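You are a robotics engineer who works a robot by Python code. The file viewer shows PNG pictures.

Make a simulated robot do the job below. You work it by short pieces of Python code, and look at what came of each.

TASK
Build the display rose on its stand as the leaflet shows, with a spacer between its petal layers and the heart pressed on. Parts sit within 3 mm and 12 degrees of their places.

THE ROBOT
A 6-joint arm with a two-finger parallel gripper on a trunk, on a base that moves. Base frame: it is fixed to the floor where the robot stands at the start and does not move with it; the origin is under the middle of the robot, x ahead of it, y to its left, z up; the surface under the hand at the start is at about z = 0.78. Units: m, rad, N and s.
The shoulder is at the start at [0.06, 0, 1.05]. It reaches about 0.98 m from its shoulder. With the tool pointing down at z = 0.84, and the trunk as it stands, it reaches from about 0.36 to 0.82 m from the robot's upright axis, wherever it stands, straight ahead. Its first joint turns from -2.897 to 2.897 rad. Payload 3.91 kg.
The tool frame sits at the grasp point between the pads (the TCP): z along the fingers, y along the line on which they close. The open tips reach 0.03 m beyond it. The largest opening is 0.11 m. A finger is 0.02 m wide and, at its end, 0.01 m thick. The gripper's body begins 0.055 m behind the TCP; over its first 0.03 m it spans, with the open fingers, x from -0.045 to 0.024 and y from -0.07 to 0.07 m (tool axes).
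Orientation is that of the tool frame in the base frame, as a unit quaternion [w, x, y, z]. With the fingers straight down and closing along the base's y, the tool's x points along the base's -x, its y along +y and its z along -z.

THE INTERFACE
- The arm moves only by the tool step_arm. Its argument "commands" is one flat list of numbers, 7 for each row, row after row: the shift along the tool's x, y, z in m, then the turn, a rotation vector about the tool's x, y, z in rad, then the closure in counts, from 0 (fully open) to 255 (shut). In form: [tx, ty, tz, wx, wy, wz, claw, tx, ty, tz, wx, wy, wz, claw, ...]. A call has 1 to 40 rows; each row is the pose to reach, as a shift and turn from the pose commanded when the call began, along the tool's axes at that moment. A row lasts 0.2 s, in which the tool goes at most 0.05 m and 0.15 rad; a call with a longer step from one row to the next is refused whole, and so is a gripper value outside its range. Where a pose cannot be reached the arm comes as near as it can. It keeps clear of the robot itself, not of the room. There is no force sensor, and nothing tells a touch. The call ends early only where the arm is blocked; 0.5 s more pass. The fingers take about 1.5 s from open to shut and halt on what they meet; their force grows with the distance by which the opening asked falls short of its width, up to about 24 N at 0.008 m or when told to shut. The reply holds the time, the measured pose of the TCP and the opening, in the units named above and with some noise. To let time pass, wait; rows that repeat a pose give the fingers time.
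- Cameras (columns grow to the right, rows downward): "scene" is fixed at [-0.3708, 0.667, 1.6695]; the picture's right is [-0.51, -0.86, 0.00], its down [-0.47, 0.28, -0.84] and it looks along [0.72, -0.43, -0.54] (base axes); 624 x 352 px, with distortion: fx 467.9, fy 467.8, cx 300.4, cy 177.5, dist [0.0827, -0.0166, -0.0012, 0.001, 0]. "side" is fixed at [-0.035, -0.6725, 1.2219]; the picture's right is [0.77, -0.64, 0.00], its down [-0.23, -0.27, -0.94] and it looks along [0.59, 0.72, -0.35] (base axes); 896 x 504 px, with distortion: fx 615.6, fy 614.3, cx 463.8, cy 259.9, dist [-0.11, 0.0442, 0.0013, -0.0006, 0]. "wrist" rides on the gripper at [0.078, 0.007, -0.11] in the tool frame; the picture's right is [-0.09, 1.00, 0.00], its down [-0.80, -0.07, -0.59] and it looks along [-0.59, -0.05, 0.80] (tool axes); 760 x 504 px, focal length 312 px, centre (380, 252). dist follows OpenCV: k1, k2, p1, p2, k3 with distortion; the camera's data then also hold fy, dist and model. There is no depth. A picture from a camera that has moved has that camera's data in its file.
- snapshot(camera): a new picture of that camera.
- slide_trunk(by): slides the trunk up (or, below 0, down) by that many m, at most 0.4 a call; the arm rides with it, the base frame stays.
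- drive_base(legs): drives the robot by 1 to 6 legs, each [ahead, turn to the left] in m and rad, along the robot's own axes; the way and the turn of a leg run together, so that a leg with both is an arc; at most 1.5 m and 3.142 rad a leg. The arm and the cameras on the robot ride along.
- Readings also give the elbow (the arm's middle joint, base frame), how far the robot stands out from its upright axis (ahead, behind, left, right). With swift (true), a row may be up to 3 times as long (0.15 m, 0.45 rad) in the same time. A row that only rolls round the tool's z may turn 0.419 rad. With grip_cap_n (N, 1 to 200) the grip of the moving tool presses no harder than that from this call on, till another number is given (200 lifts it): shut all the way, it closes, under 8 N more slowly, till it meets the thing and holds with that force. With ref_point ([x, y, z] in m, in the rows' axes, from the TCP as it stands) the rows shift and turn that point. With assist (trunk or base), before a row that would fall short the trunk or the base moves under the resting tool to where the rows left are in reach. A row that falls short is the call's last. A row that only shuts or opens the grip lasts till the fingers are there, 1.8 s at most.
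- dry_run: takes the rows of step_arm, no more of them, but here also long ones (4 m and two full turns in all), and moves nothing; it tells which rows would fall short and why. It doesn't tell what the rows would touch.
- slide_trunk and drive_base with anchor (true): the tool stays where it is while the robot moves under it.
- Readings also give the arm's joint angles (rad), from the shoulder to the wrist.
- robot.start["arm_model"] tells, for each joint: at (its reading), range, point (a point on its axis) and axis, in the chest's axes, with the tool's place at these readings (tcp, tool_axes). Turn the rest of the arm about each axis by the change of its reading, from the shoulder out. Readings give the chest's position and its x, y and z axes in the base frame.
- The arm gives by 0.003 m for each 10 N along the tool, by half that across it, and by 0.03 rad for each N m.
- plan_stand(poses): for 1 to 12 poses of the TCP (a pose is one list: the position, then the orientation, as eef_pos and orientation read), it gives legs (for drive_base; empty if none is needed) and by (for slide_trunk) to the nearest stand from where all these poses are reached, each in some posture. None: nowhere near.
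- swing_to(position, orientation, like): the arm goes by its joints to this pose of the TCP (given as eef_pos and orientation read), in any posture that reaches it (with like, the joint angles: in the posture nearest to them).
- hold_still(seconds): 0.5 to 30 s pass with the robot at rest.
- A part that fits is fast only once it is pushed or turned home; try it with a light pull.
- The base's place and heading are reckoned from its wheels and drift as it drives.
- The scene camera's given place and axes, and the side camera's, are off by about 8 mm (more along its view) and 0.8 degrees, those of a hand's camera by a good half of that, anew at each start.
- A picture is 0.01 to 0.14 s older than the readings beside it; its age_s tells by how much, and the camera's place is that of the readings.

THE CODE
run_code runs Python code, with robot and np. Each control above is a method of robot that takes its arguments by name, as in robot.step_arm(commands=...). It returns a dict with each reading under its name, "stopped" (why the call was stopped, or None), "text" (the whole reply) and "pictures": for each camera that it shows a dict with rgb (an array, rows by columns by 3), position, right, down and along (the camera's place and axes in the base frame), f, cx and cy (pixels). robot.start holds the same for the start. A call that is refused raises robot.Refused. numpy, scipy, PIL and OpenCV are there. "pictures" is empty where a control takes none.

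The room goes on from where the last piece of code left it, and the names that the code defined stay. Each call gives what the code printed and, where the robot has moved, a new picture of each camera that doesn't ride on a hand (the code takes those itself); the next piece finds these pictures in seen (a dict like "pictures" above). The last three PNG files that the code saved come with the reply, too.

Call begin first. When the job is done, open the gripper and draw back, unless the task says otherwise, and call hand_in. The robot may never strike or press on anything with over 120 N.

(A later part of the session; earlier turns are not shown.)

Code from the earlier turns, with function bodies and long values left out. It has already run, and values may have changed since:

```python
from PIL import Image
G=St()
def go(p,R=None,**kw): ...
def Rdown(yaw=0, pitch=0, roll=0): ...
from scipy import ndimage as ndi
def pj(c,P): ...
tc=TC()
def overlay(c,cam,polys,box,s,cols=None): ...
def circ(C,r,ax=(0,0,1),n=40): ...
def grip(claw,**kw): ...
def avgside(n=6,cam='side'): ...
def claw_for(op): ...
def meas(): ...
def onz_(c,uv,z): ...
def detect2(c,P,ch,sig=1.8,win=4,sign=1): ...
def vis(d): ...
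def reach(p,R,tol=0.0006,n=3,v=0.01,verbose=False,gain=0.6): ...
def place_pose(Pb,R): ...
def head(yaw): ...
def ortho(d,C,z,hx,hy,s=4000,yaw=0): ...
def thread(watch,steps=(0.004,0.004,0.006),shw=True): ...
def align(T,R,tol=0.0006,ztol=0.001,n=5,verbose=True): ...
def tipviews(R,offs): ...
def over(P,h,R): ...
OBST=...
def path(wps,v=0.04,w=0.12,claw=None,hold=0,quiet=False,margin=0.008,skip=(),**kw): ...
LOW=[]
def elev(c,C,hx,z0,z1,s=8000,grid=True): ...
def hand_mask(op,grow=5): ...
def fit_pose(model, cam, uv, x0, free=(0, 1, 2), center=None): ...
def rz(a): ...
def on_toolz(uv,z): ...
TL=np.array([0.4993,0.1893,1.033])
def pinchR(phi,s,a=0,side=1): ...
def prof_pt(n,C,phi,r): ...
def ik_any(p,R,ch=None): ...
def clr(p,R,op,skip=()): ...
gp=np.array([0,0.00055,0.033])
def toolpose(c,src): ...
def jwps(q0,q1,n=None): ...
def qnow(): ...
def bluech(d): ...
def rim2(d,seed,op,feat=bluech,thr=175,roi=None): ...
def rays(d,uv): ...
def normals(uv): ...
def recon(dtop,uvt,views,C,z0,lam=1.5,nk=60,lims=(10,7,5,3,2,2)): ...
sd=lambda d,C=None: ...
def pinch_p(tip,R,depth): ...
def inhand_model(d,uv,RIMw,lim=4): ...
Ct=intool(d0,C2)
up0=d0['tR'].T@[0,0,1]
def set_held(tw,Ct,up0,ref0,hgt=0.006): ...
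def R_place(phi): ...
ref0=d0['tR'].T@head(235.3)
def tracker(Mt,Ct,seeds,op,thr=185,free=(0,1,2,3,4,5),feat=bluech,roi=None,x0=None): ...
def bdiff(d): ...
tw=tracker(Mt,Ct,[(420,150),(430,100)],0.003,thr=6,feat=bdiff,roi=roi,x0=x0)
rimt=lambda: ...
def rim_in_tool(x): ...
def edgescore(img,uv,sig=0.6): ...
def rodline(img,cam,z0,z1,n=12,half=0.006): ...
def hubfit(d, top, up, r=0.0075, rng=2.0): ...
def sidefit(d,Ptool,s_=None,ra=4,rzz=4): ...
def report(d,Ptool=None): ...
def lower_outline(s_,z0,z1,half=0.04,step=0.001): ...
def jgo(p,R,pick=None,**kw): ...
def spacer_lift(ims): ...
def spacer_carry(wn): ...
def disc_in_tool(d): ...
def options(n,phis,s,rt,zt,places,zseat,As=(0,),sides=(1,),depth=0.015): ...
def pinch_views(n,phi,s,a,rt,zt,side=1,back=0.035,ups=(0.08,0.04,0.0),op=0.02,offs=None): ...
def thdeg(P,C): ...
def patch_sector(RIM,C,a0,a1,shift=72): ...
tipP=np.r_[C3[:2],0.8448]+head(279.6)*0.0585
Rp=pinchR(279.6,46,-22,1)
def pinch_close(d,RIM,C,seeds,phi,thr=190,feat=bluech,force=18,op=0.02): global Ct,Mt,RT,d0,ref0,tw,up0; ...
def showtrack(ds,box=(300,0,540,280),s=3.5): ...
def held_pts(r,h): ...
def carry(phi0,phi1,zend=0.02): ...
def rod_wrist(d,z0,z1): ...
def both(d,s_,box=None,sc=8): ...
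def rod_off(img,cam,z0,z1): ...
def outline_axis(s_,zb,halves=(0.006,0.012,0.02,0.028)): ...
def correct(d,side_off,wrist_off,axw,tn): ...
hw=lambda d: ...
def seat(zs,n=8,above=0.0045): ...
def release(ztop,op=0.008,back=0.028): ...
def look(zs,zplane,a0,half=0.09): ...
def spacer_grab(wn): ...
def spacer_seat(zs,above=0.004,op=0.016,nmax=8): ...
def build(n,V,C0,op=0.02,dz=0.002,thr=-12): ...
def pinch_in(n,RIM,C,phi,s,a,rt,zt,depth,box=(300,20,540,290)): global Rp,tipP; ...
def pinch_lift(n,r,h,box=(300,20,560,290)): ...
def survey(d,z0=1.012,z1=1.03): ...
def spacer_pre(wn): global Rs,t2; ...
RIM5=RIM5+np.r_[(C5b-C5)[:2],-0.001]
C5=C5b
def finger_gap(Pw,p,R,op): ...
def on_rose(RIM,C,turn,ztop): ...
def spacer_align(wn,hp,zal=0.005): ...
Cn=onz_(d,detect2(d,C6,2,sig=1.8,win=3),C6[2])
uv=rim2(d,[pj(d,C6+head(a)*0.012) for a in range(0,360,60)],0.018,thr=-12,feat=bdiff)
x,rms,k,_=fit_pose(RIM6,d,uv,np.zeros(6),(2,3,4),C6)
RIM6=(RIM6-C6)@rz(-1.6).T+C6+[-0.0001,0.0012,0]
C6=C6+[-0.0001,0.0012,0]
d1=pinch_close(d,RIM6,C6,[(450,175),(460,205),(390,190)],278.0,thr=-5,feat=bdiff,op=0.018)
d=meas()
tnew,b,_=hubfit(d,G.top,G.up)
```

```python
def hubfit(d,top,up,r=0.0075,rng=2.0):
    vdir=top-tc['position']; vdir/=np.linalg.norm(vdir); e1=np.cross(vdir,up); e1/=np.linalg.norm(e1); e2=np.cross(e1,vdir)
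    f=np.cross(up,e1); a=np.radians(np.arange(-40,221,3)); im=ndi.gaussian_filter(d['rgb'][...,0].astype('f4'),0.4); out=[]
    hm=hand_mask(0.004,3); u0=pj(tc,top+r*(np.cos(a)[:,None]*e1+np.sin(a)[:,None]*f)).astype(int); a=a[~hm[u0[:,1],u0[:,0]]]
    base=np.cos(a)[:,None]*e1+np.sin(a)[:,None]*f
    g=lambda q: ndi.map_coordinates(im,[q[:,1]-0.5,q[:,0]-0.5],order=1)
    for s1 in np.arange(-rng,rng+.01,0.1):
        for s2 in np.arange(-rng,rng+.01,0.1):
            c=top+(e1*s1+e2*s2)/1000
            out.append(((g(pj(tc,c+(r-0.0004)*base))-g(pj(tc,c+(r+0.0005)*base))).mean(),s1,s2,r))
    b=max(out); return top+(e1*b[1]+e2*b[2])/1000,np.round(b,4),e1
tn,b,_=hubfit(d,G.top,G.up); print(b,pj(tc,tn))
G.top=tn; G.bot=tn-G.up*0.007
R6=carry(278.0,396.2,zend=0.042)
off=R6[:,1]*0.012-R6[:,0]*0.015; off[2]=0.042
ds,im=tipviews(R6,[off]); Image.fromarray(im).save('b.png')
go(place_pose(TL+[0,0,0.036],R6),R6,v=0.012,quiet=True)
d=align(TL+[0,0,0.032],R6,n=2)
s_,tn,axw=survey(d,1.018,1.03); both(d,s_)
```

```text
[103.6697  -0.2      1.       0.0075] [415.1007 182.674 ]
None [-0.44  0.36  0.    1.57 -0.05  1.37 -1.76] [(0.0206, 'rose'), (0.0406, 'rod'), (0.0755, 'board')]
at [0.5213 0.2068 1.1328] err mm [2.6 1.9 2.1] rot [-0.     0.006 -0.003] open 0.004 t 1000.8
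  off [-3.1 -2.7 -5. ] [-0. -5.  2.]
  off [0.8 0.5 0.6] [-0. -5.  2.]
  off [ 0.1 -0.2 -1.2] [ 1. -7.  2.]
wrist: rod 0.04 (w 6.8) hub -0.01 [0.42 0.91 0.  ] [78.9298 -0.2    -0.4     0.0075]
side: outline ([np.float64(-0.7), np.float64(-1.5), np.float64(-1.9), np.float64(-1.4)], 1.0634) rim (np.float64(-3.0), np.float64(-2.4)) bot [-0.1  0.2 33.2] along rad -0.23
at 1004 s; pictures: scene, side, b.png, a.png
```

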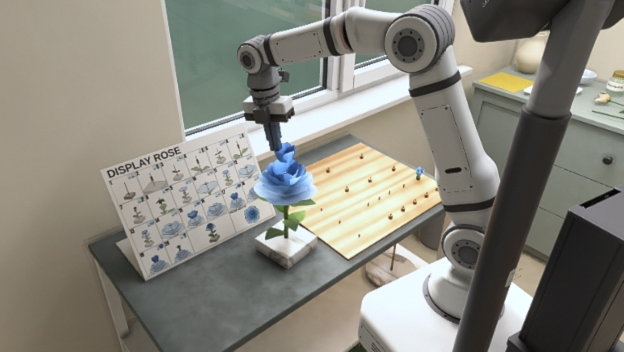

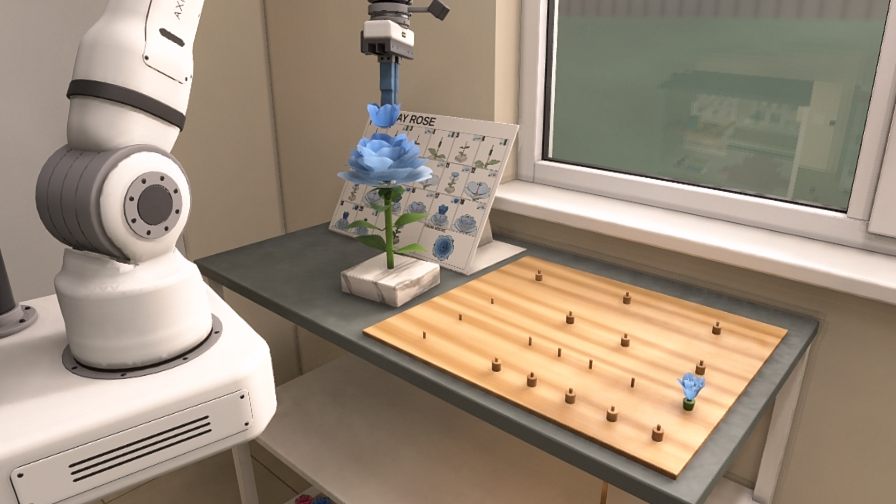

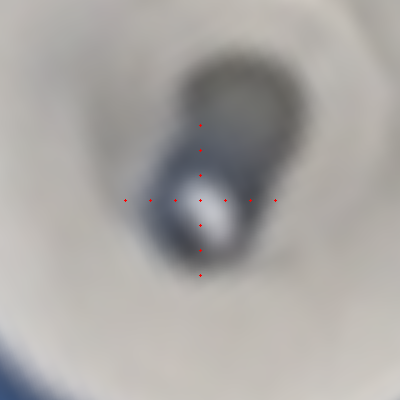

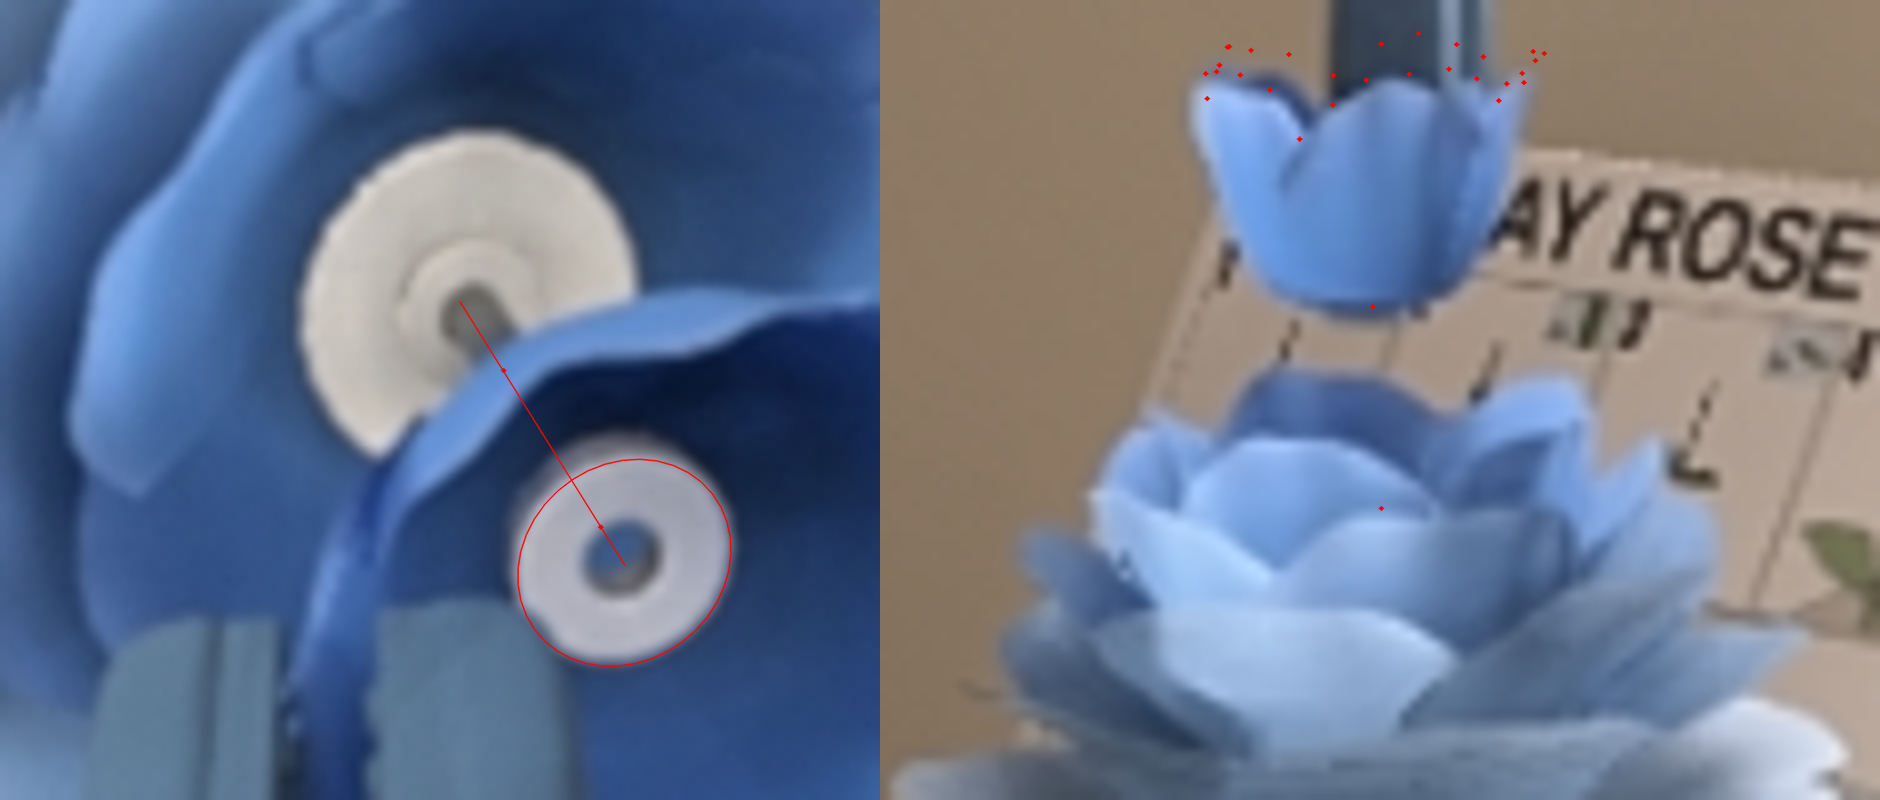

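```python
correct(d,-0.55,-0.05,axw,tn)
W5=on_rose(RIM5,C5,360.2-279.6,1.012); print(W5[:,2].max())
for z in(1.028,1.026,1.024,1.022,1.02):
    p=place_pose(np.r_[TL[:2],z],R6); print(z,finger_gap(W5,p,R6,0.004),finger_gap(W5,p,R6,0.008))
G.skip={'rod','rose'}
go(G.p-[0,0,0.022],v=0.008,quiet=True)
d=align(TL+[0,0,0.002],R6,n=7,tol=0.0007)
d=thread(hw,steps=(0.003,0.003,0.002))
```

```text
hub-rod [-0.5286  0.1919]
top [-0.0003  0.02    0.0562] botz 1.0645379829826116
1.0534223902887228
1.028 [ 4.2 13.9] [ 4.2 15.7]
1.026 [ 2.3 13.3] [ 2.3 15.2]
1.024 [ 0.4 13. ] [ 0.4 14.9]
1.022 [-0.7 12.7] [-1.  14.6]
1.02 [-0.8 12.4] [-2.4 14.3]
  off [ 0.3 -0.2 -6.4] [ 1. -6.  2.]
  off [ 0.1 -0.4 -0.4] [-0. -6.  2.]
[0.0, 0.1]
[-0.6 -0.2 -0.6] [0.0, 0.1] 0.004
[-1.1 -0.2 -3.1] [0.0, 0.1] 0.004
[-0.7 -0.1 -5.5] [-0.1, 0.2] 0.004
at 1008 s; pictures: scene, side, a.png
```

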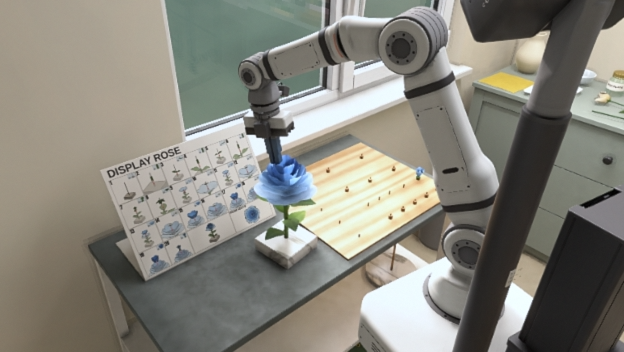

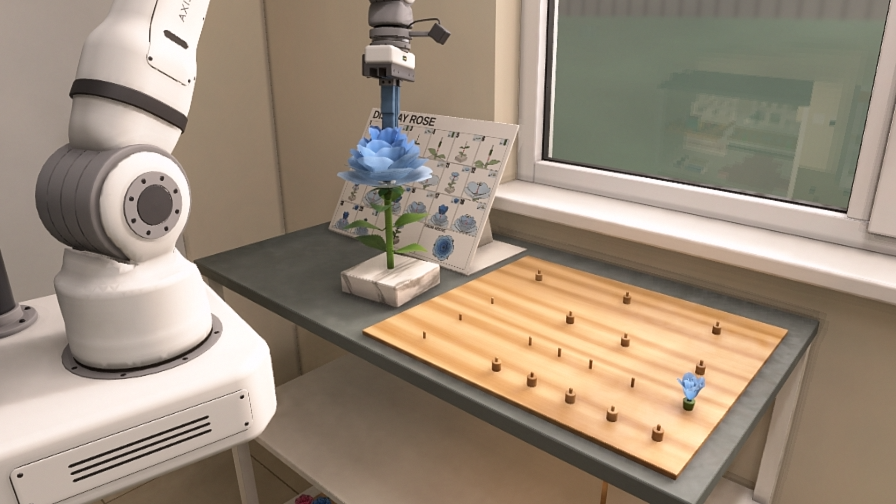

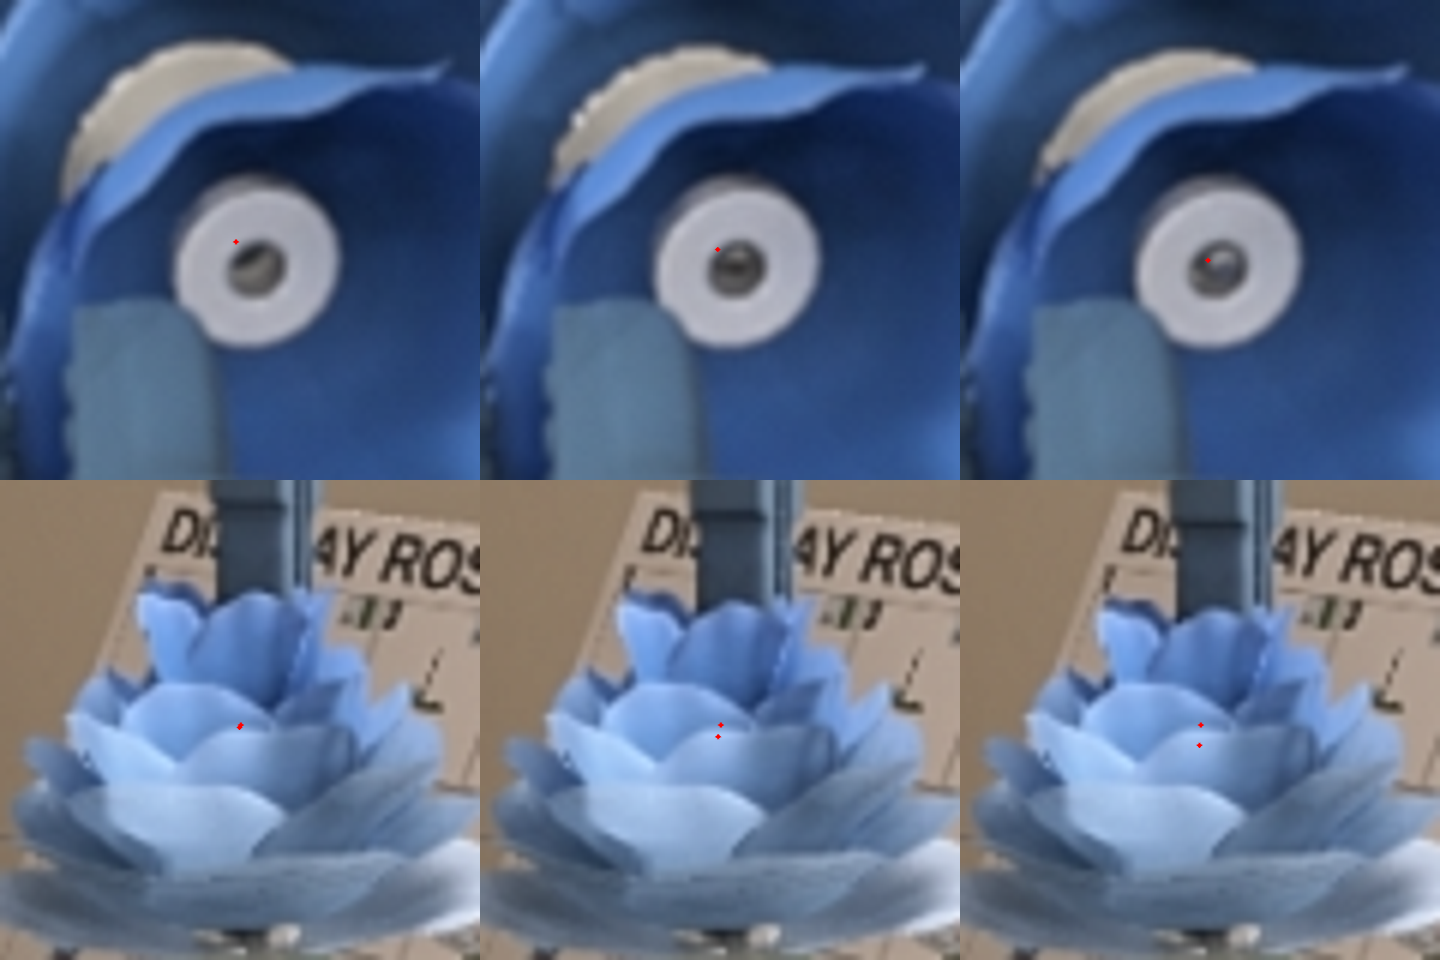

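```python
d=thread(hw,steps=(0.002,0.0015))
Image.fromarray(overlay(d,d,list(W5[::6]),(300,100,500,280),4)).save('b.png')
```

```text
[-0.1, 0.2]
[ 0.1  0.5 -7.6] [-0.2, 0.4] 0.004
[-0.2 -0.4 -9. ] [-0.2, 0.4] 0.004
at 1009 s; pictures: scene, side, a.png, b.png
```

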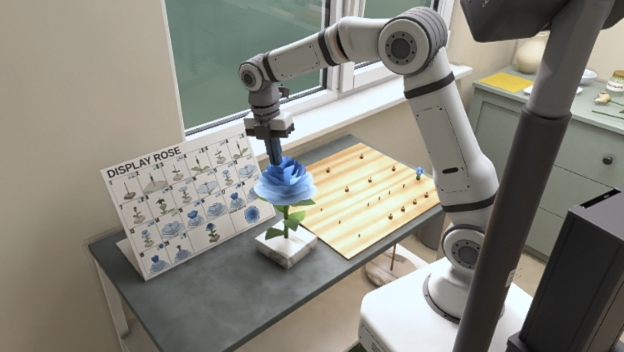

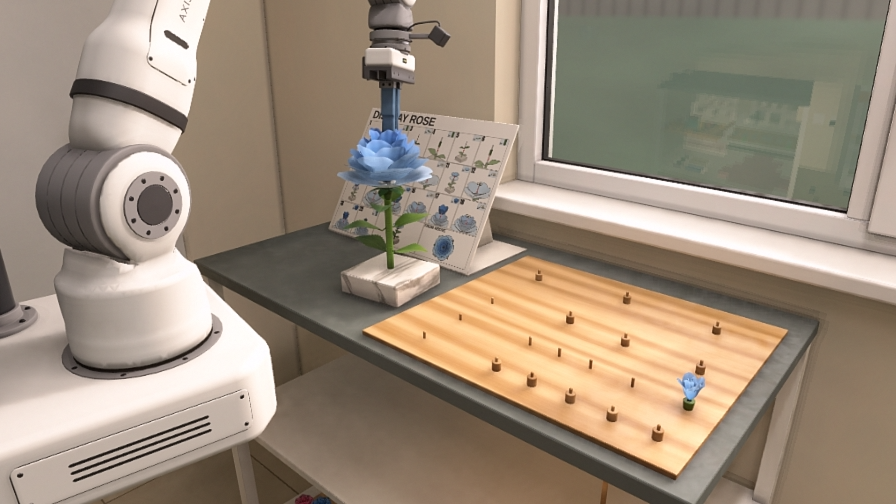

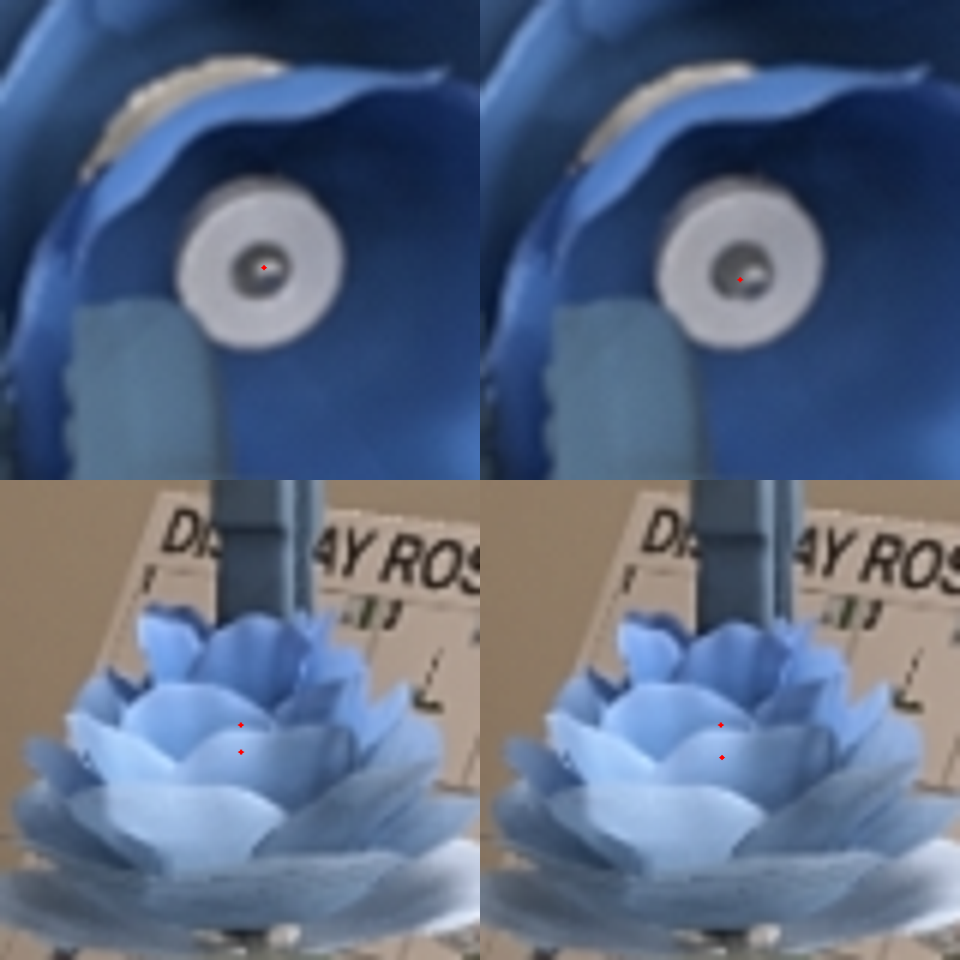

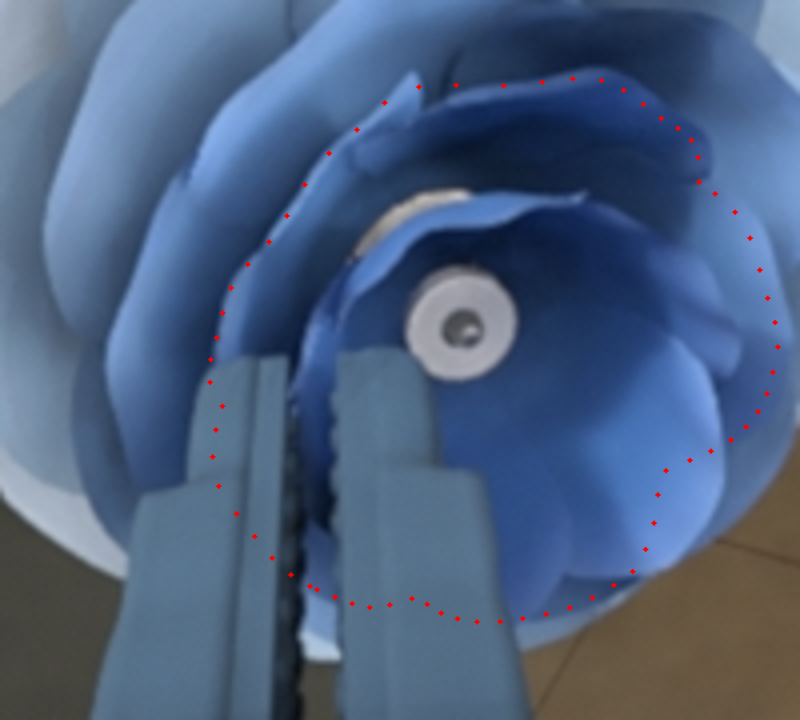

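```python
print(grip(claw_for(0.0082))); robot.hold_still(seconds=1.0); da=meas()
go(G.p-G.R[:,2]*0.02,v=0.003,hold=1,quiet=True); db=meas()
go(G.p+[-0.003,-0.003,0.03],v=0.012,hold=1,quiet=True); dc=meas()
OBST['rose']=(OBST['rose'][0],0.084,0.96,1.058); G.skip=set()
Image.fromarray(np.hstack([overlay(x,x,[circ(np.r_[TL[:2],1.0218],0.0075)],(310,80,500,270),3.5) for x in(da,db,dc)])).save('b.png')
d=look([1.015,1.033],1.049,0,half=0.06)
```

```text
0.0072
at 1020 s; pictures: scene, side, b.png, a.png
```

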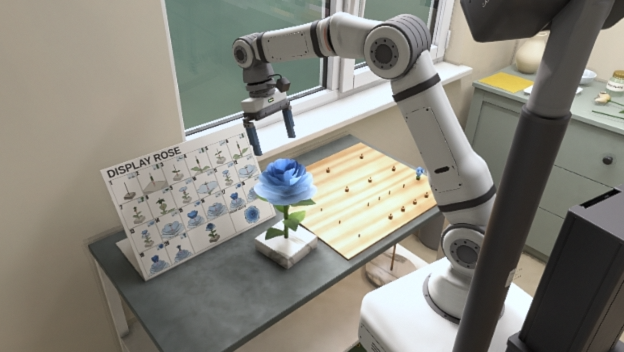

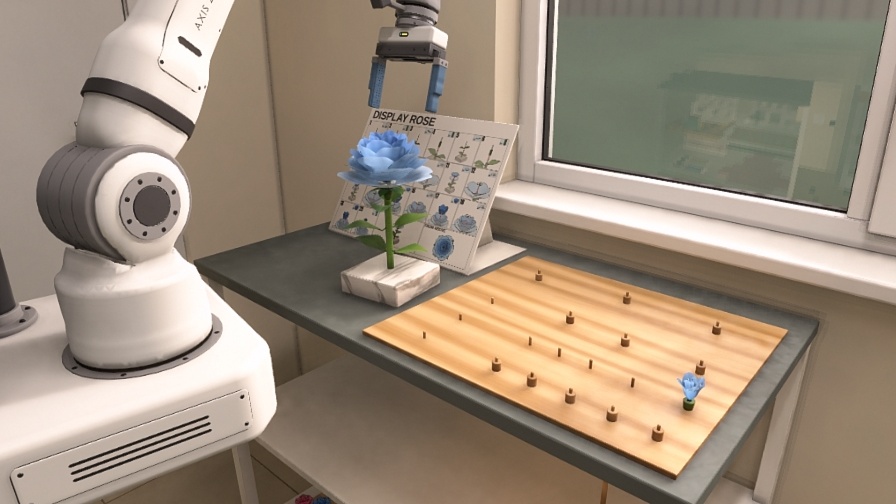

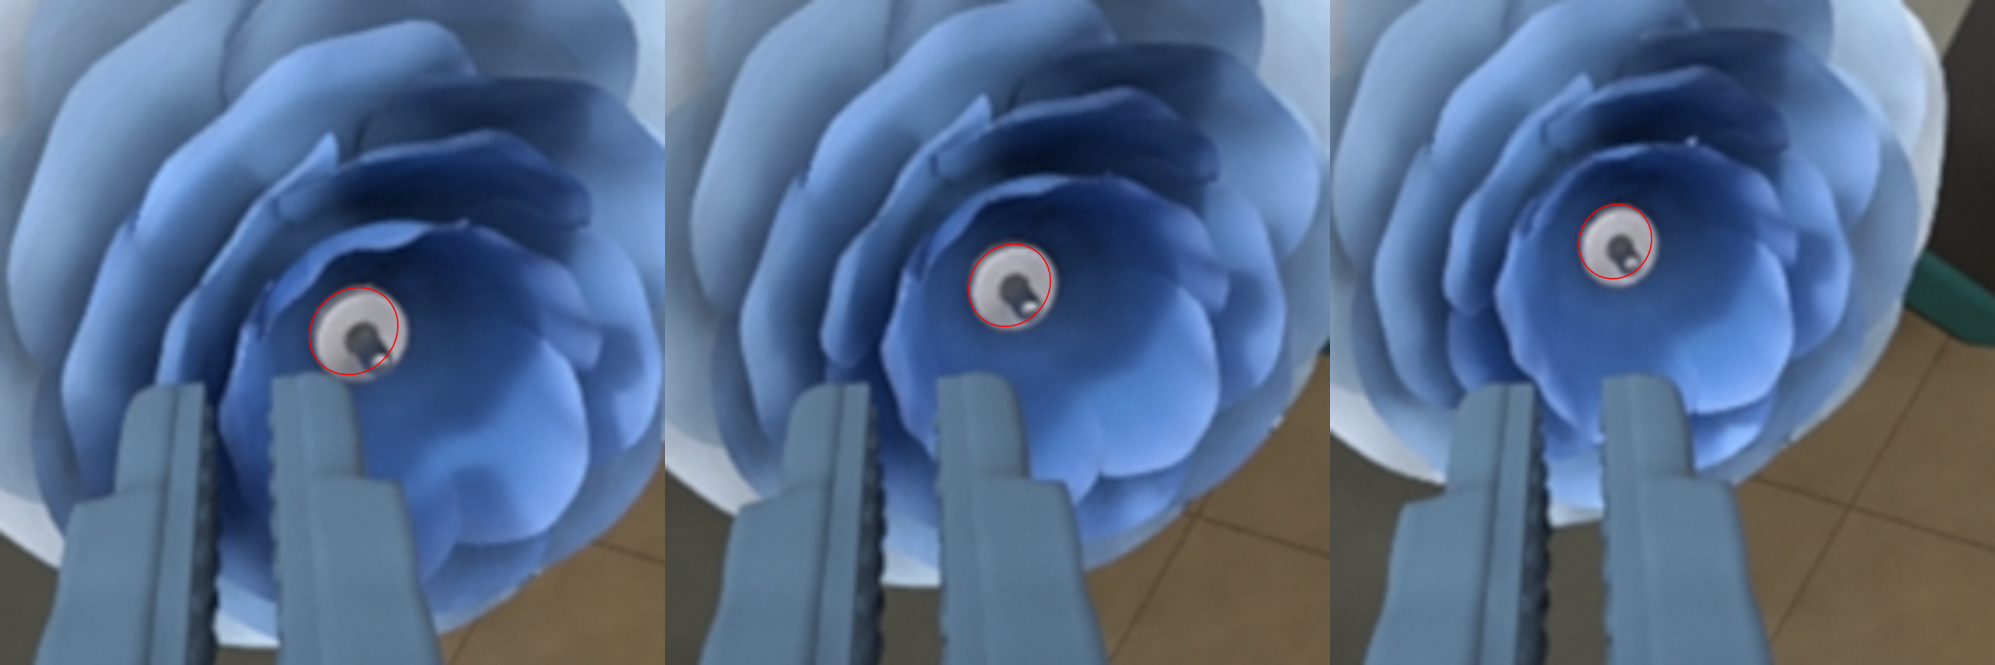

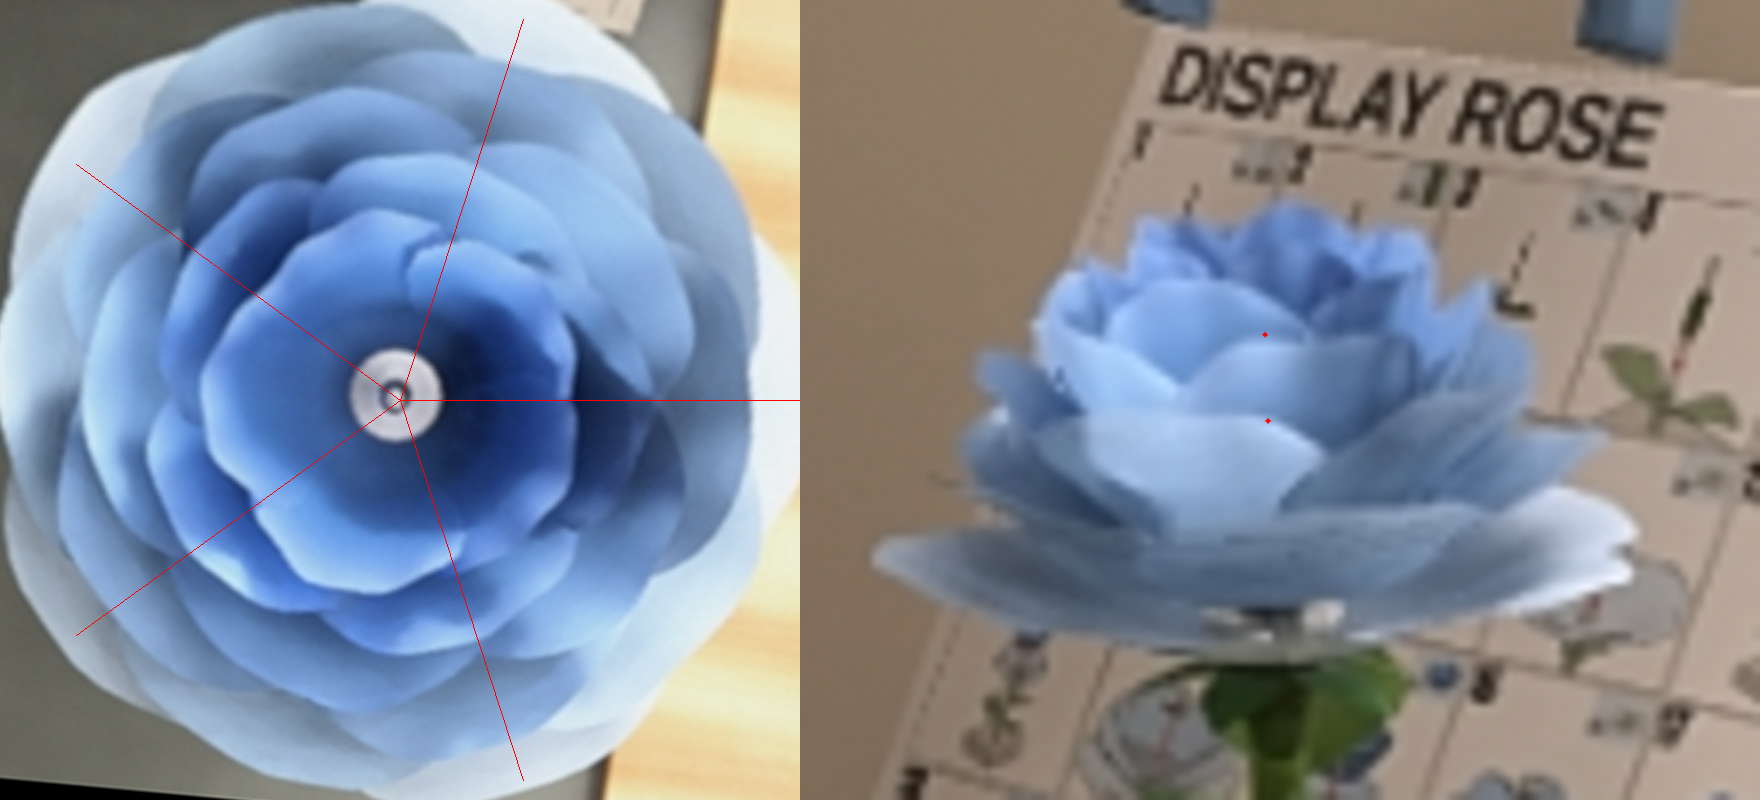

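```python
dR6=d
CH_=np.array([0.5686,-0.3617,0.83]); G.skip=set(); VH=[]
Rv=Rdown(9.6,-17)
path([(np.array([0.56,-0.05,1.12]),Rv),(over(CH_,0.17,Rv)+[0,0,0.02],Rv),(over(CH_,0.17,Rv),Rv)],v=0.045,hold=1,quiet=True); VH.append(meas())
Rv=Rdown(9.6,0); go(np.r_[CH_[:2],0.885],Rv,v=0.02,hold=1,quiet=True); VH.append(meas())
Rv=Rdown(9.6,28); go(np.r_[CH_[:2],0.862]-head(9.6)*0.015,Rv,v=0.02,hold=1,quiet=True); VH.append(meas())
ims=[]
for x in VH:
    u=pj(x,np.r_[CH_[:2],0.815]).astype(int); ims.append(overlay(x,x,[np.array([np.r_[CH_[:2],z] for z in(0.788,0.84)])],(u[0]-55,u[1]-70,u[0]+55,u[1]+70),6))
Image.fromarray(np.hstack(ims)).save('a.png'); print(G.last['joint angles'])
```

```text
[0.756, 0.771, 0.0, 1.749, 0.904, 0.487, -1.707]
at 1027 s; pictures: scene, side, a.png
```

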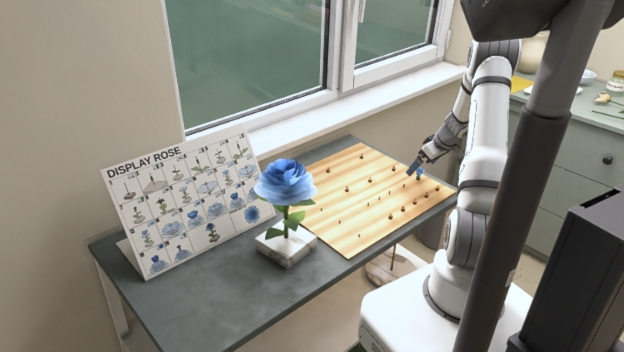

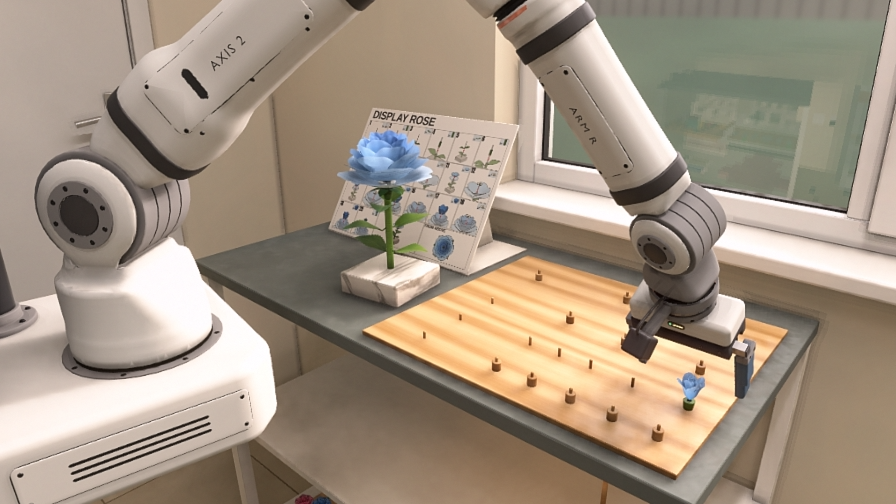

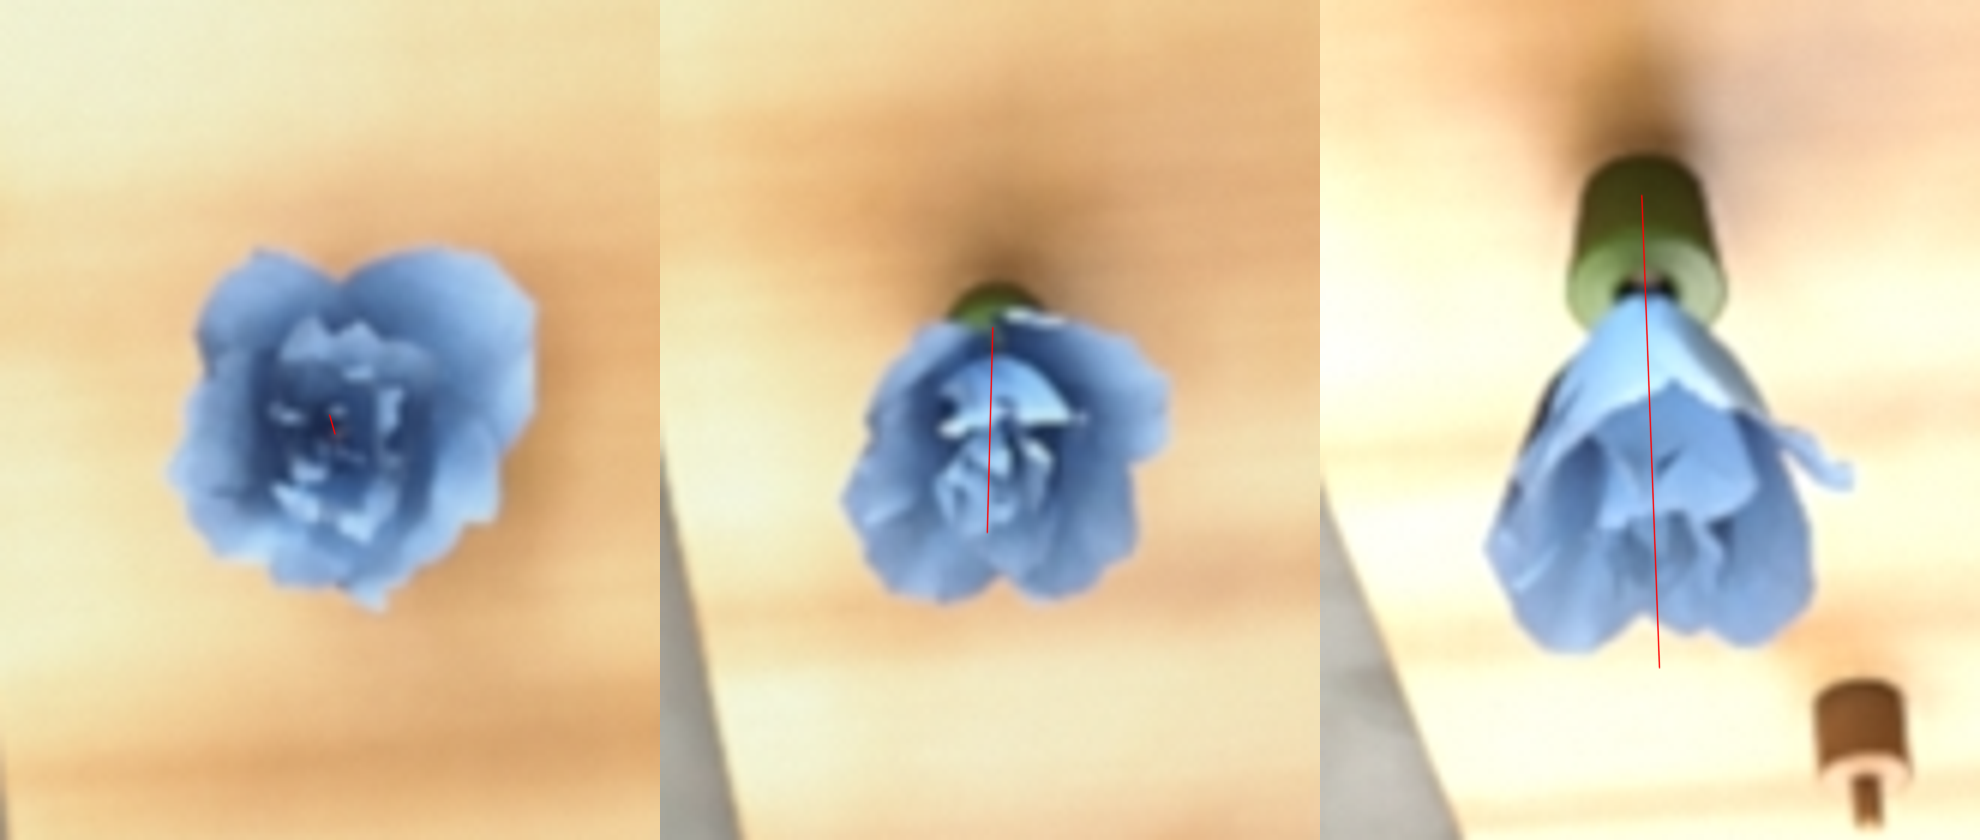

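```python
Rv=Rdown(9.6,45); p=np.r_[CH_[:2],0.838]-head(9.6)*0.03
print(clr(p,Rv,0.11)); go(p,Rv,v=0.015,w=0.08,hold=1,quiet=True); VH.append(meas()); print(G.last['joint angles'],VH[-1]['position'])
Image.fromarray(np.hstack([elev(x,np.r_[CH_[:2],0.81],0.025,0.78,0.85,12000) for x in (VH[-1],LOW[1])]+[np.array(Image.fromarray(ortho(VH[0],CH_,0.827,0.025,0.025,14000,9.6)).resize((780,780)))[np.r_[0:780,[779]*60]]])).save('a.png')
```

```text
[(24, 'board'), (38, 'H'), (394, 'stand')]
[0.855, 0.838, 0.0, 1.859, 1.614, 0.642, -2.487] [ 0.414  -0.3799  0.8631]
view heading 6.7 elev 18.8
view heading -72.5 elev 9.4
at 1028 s; pictures: scene, side, a.png
```

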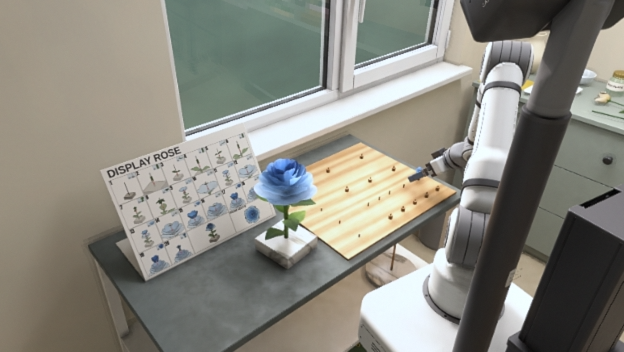

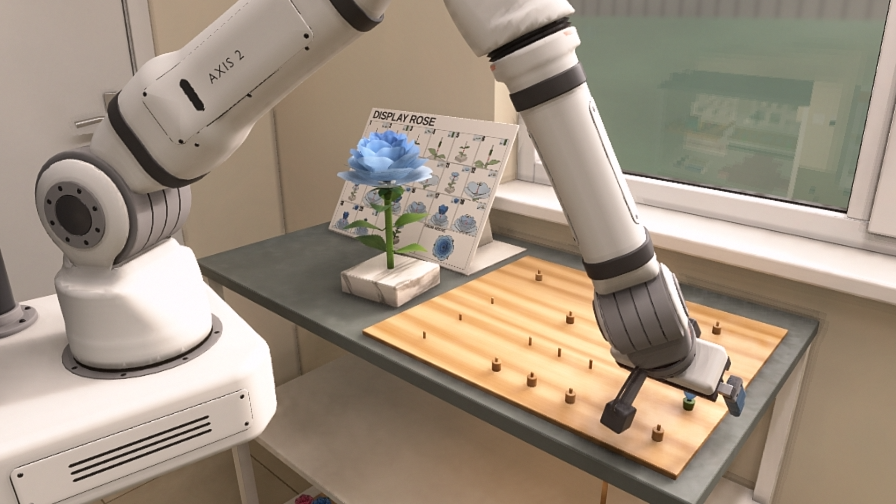

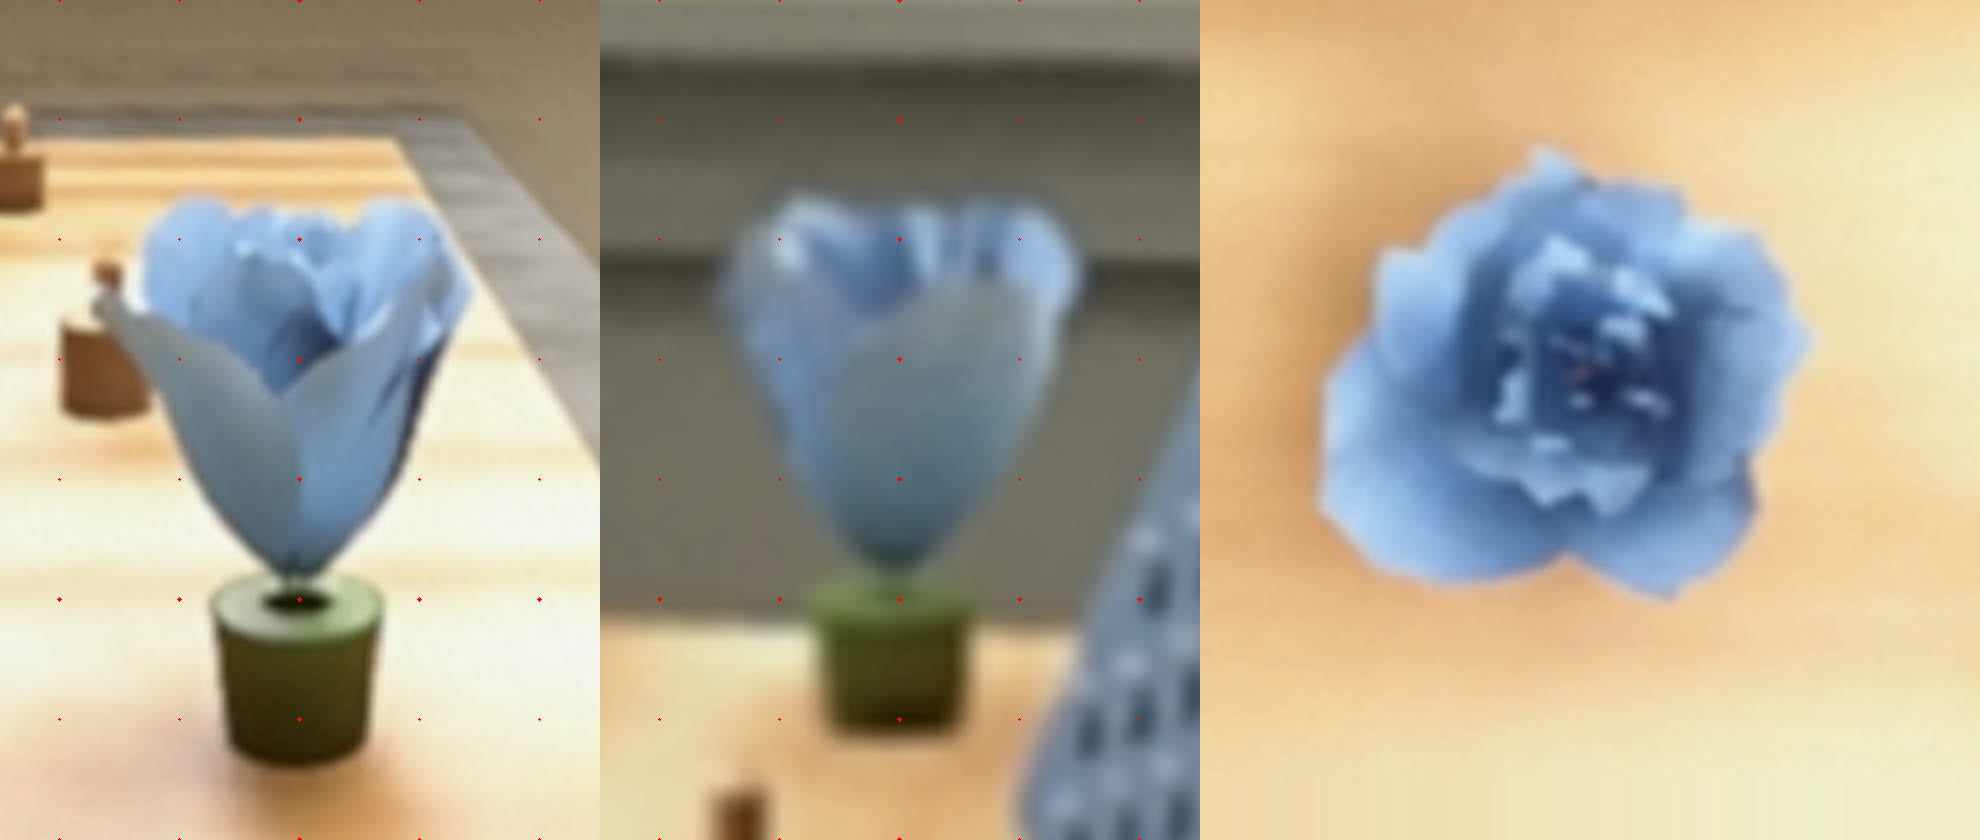

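```python
HB=np.array([0.5692,-0.3613,0.789])
Rv=Rdown(9.6,20); go(np.r_[HB[:2],0.9]-head(9.6)*0.02,Rv,v=0.02,w=0.1,quiet=True)
Rh=Rdown(-12.9,0)
go(np.r_[HB[:2],0.85]-Rh@gp,Rh,v=0.02,hold=1,claw=claw_for(0.044),quiet=True); G.skip={'H'}
d=reach(np.r_[HB[:2],0.84]-Rh@gp,Rh,n=2); da=d
go(G.p-[0,0,0.023],v=0.005,hold=1,quiet=True)
d=reach(np.r_[HB[:2],0.817]-Rh@gp,Rh,n=2,verbose=True)
def hmodel(B,up=np.array([0,0,1.])): return [circ(B,0.0062,up),circ(B+up*0.0107,0.0071,up),circ(B+up*0.039,0.0145,up),np.array([B,B+up*0.042])]
Image.fromarray(np.hstack([overlay(x,x,hmodel(HB),(310,110,450,270),6) for x in(da,d)])).save('a.png')
```

```text
res [-0.1 -0.8 -2.2] [-5. -4. -3.]
  res [-0.3 -1.2 -0.5] [ 1.  3. -2.]
  res [-0.2 -0.6 -0. ] [ 1.  4. -2.]
at 1035 s; pictures: scene, side, a.png
```

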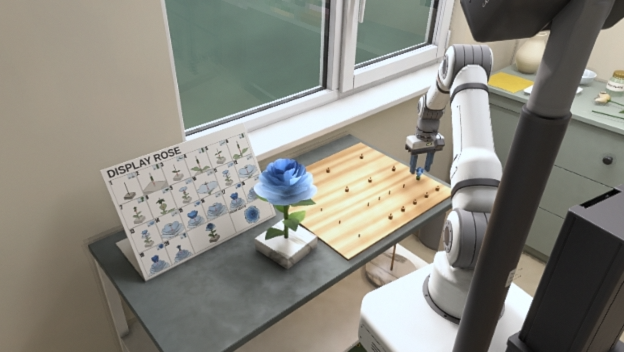

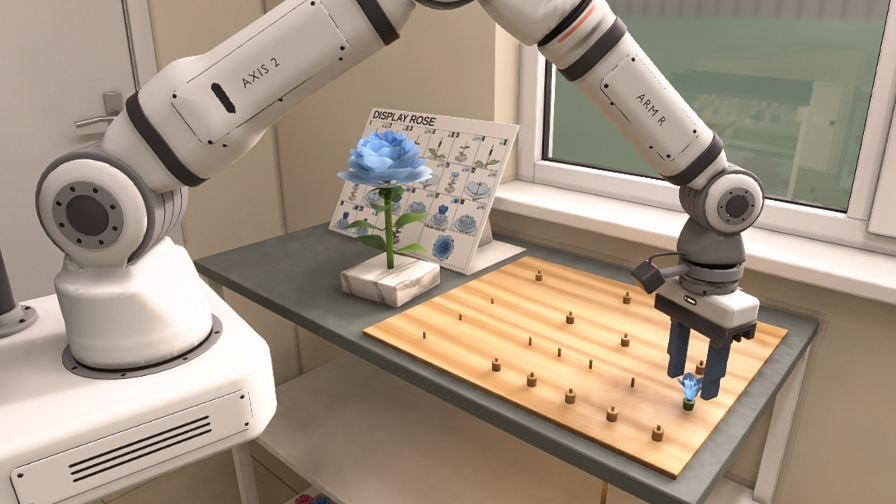

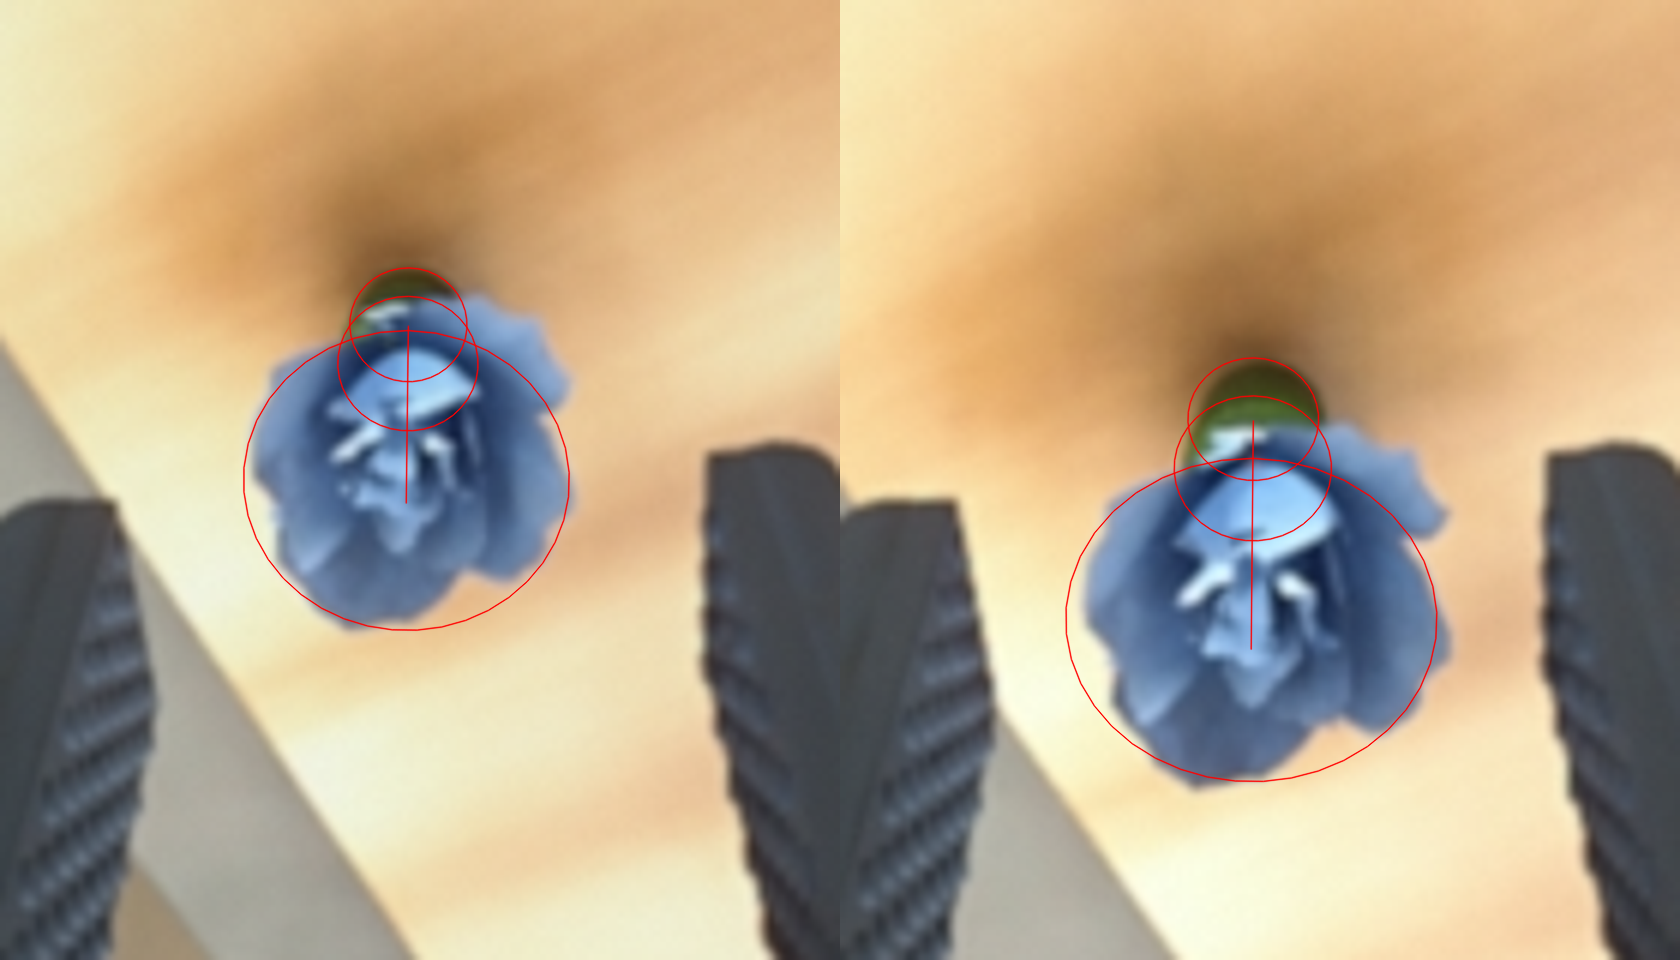

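```python
dH0=d
print(grip(claw_for(0.034),grip_cap_n=7)); print(grip(255,grip_cap_n=7)); r=robot.hold_still(seconds=1.0); print(r['opening']); d1=meas()
Image.fromarray(np.hstack([overlay(x,x,hmodel(HB)[:2],(310,110,450,270),6) for x in(dH0,d1)])).save('a.png')
s_=avgside(3); Image.fromarray(s_['rgb'][340:430,650:740]).resize((900,900),Image.BICUBIC).save('b.png')
```

```text
0.0354
0.0278
0.0278
at 1038 s; pictures: scene, side, a.png, b.png
```

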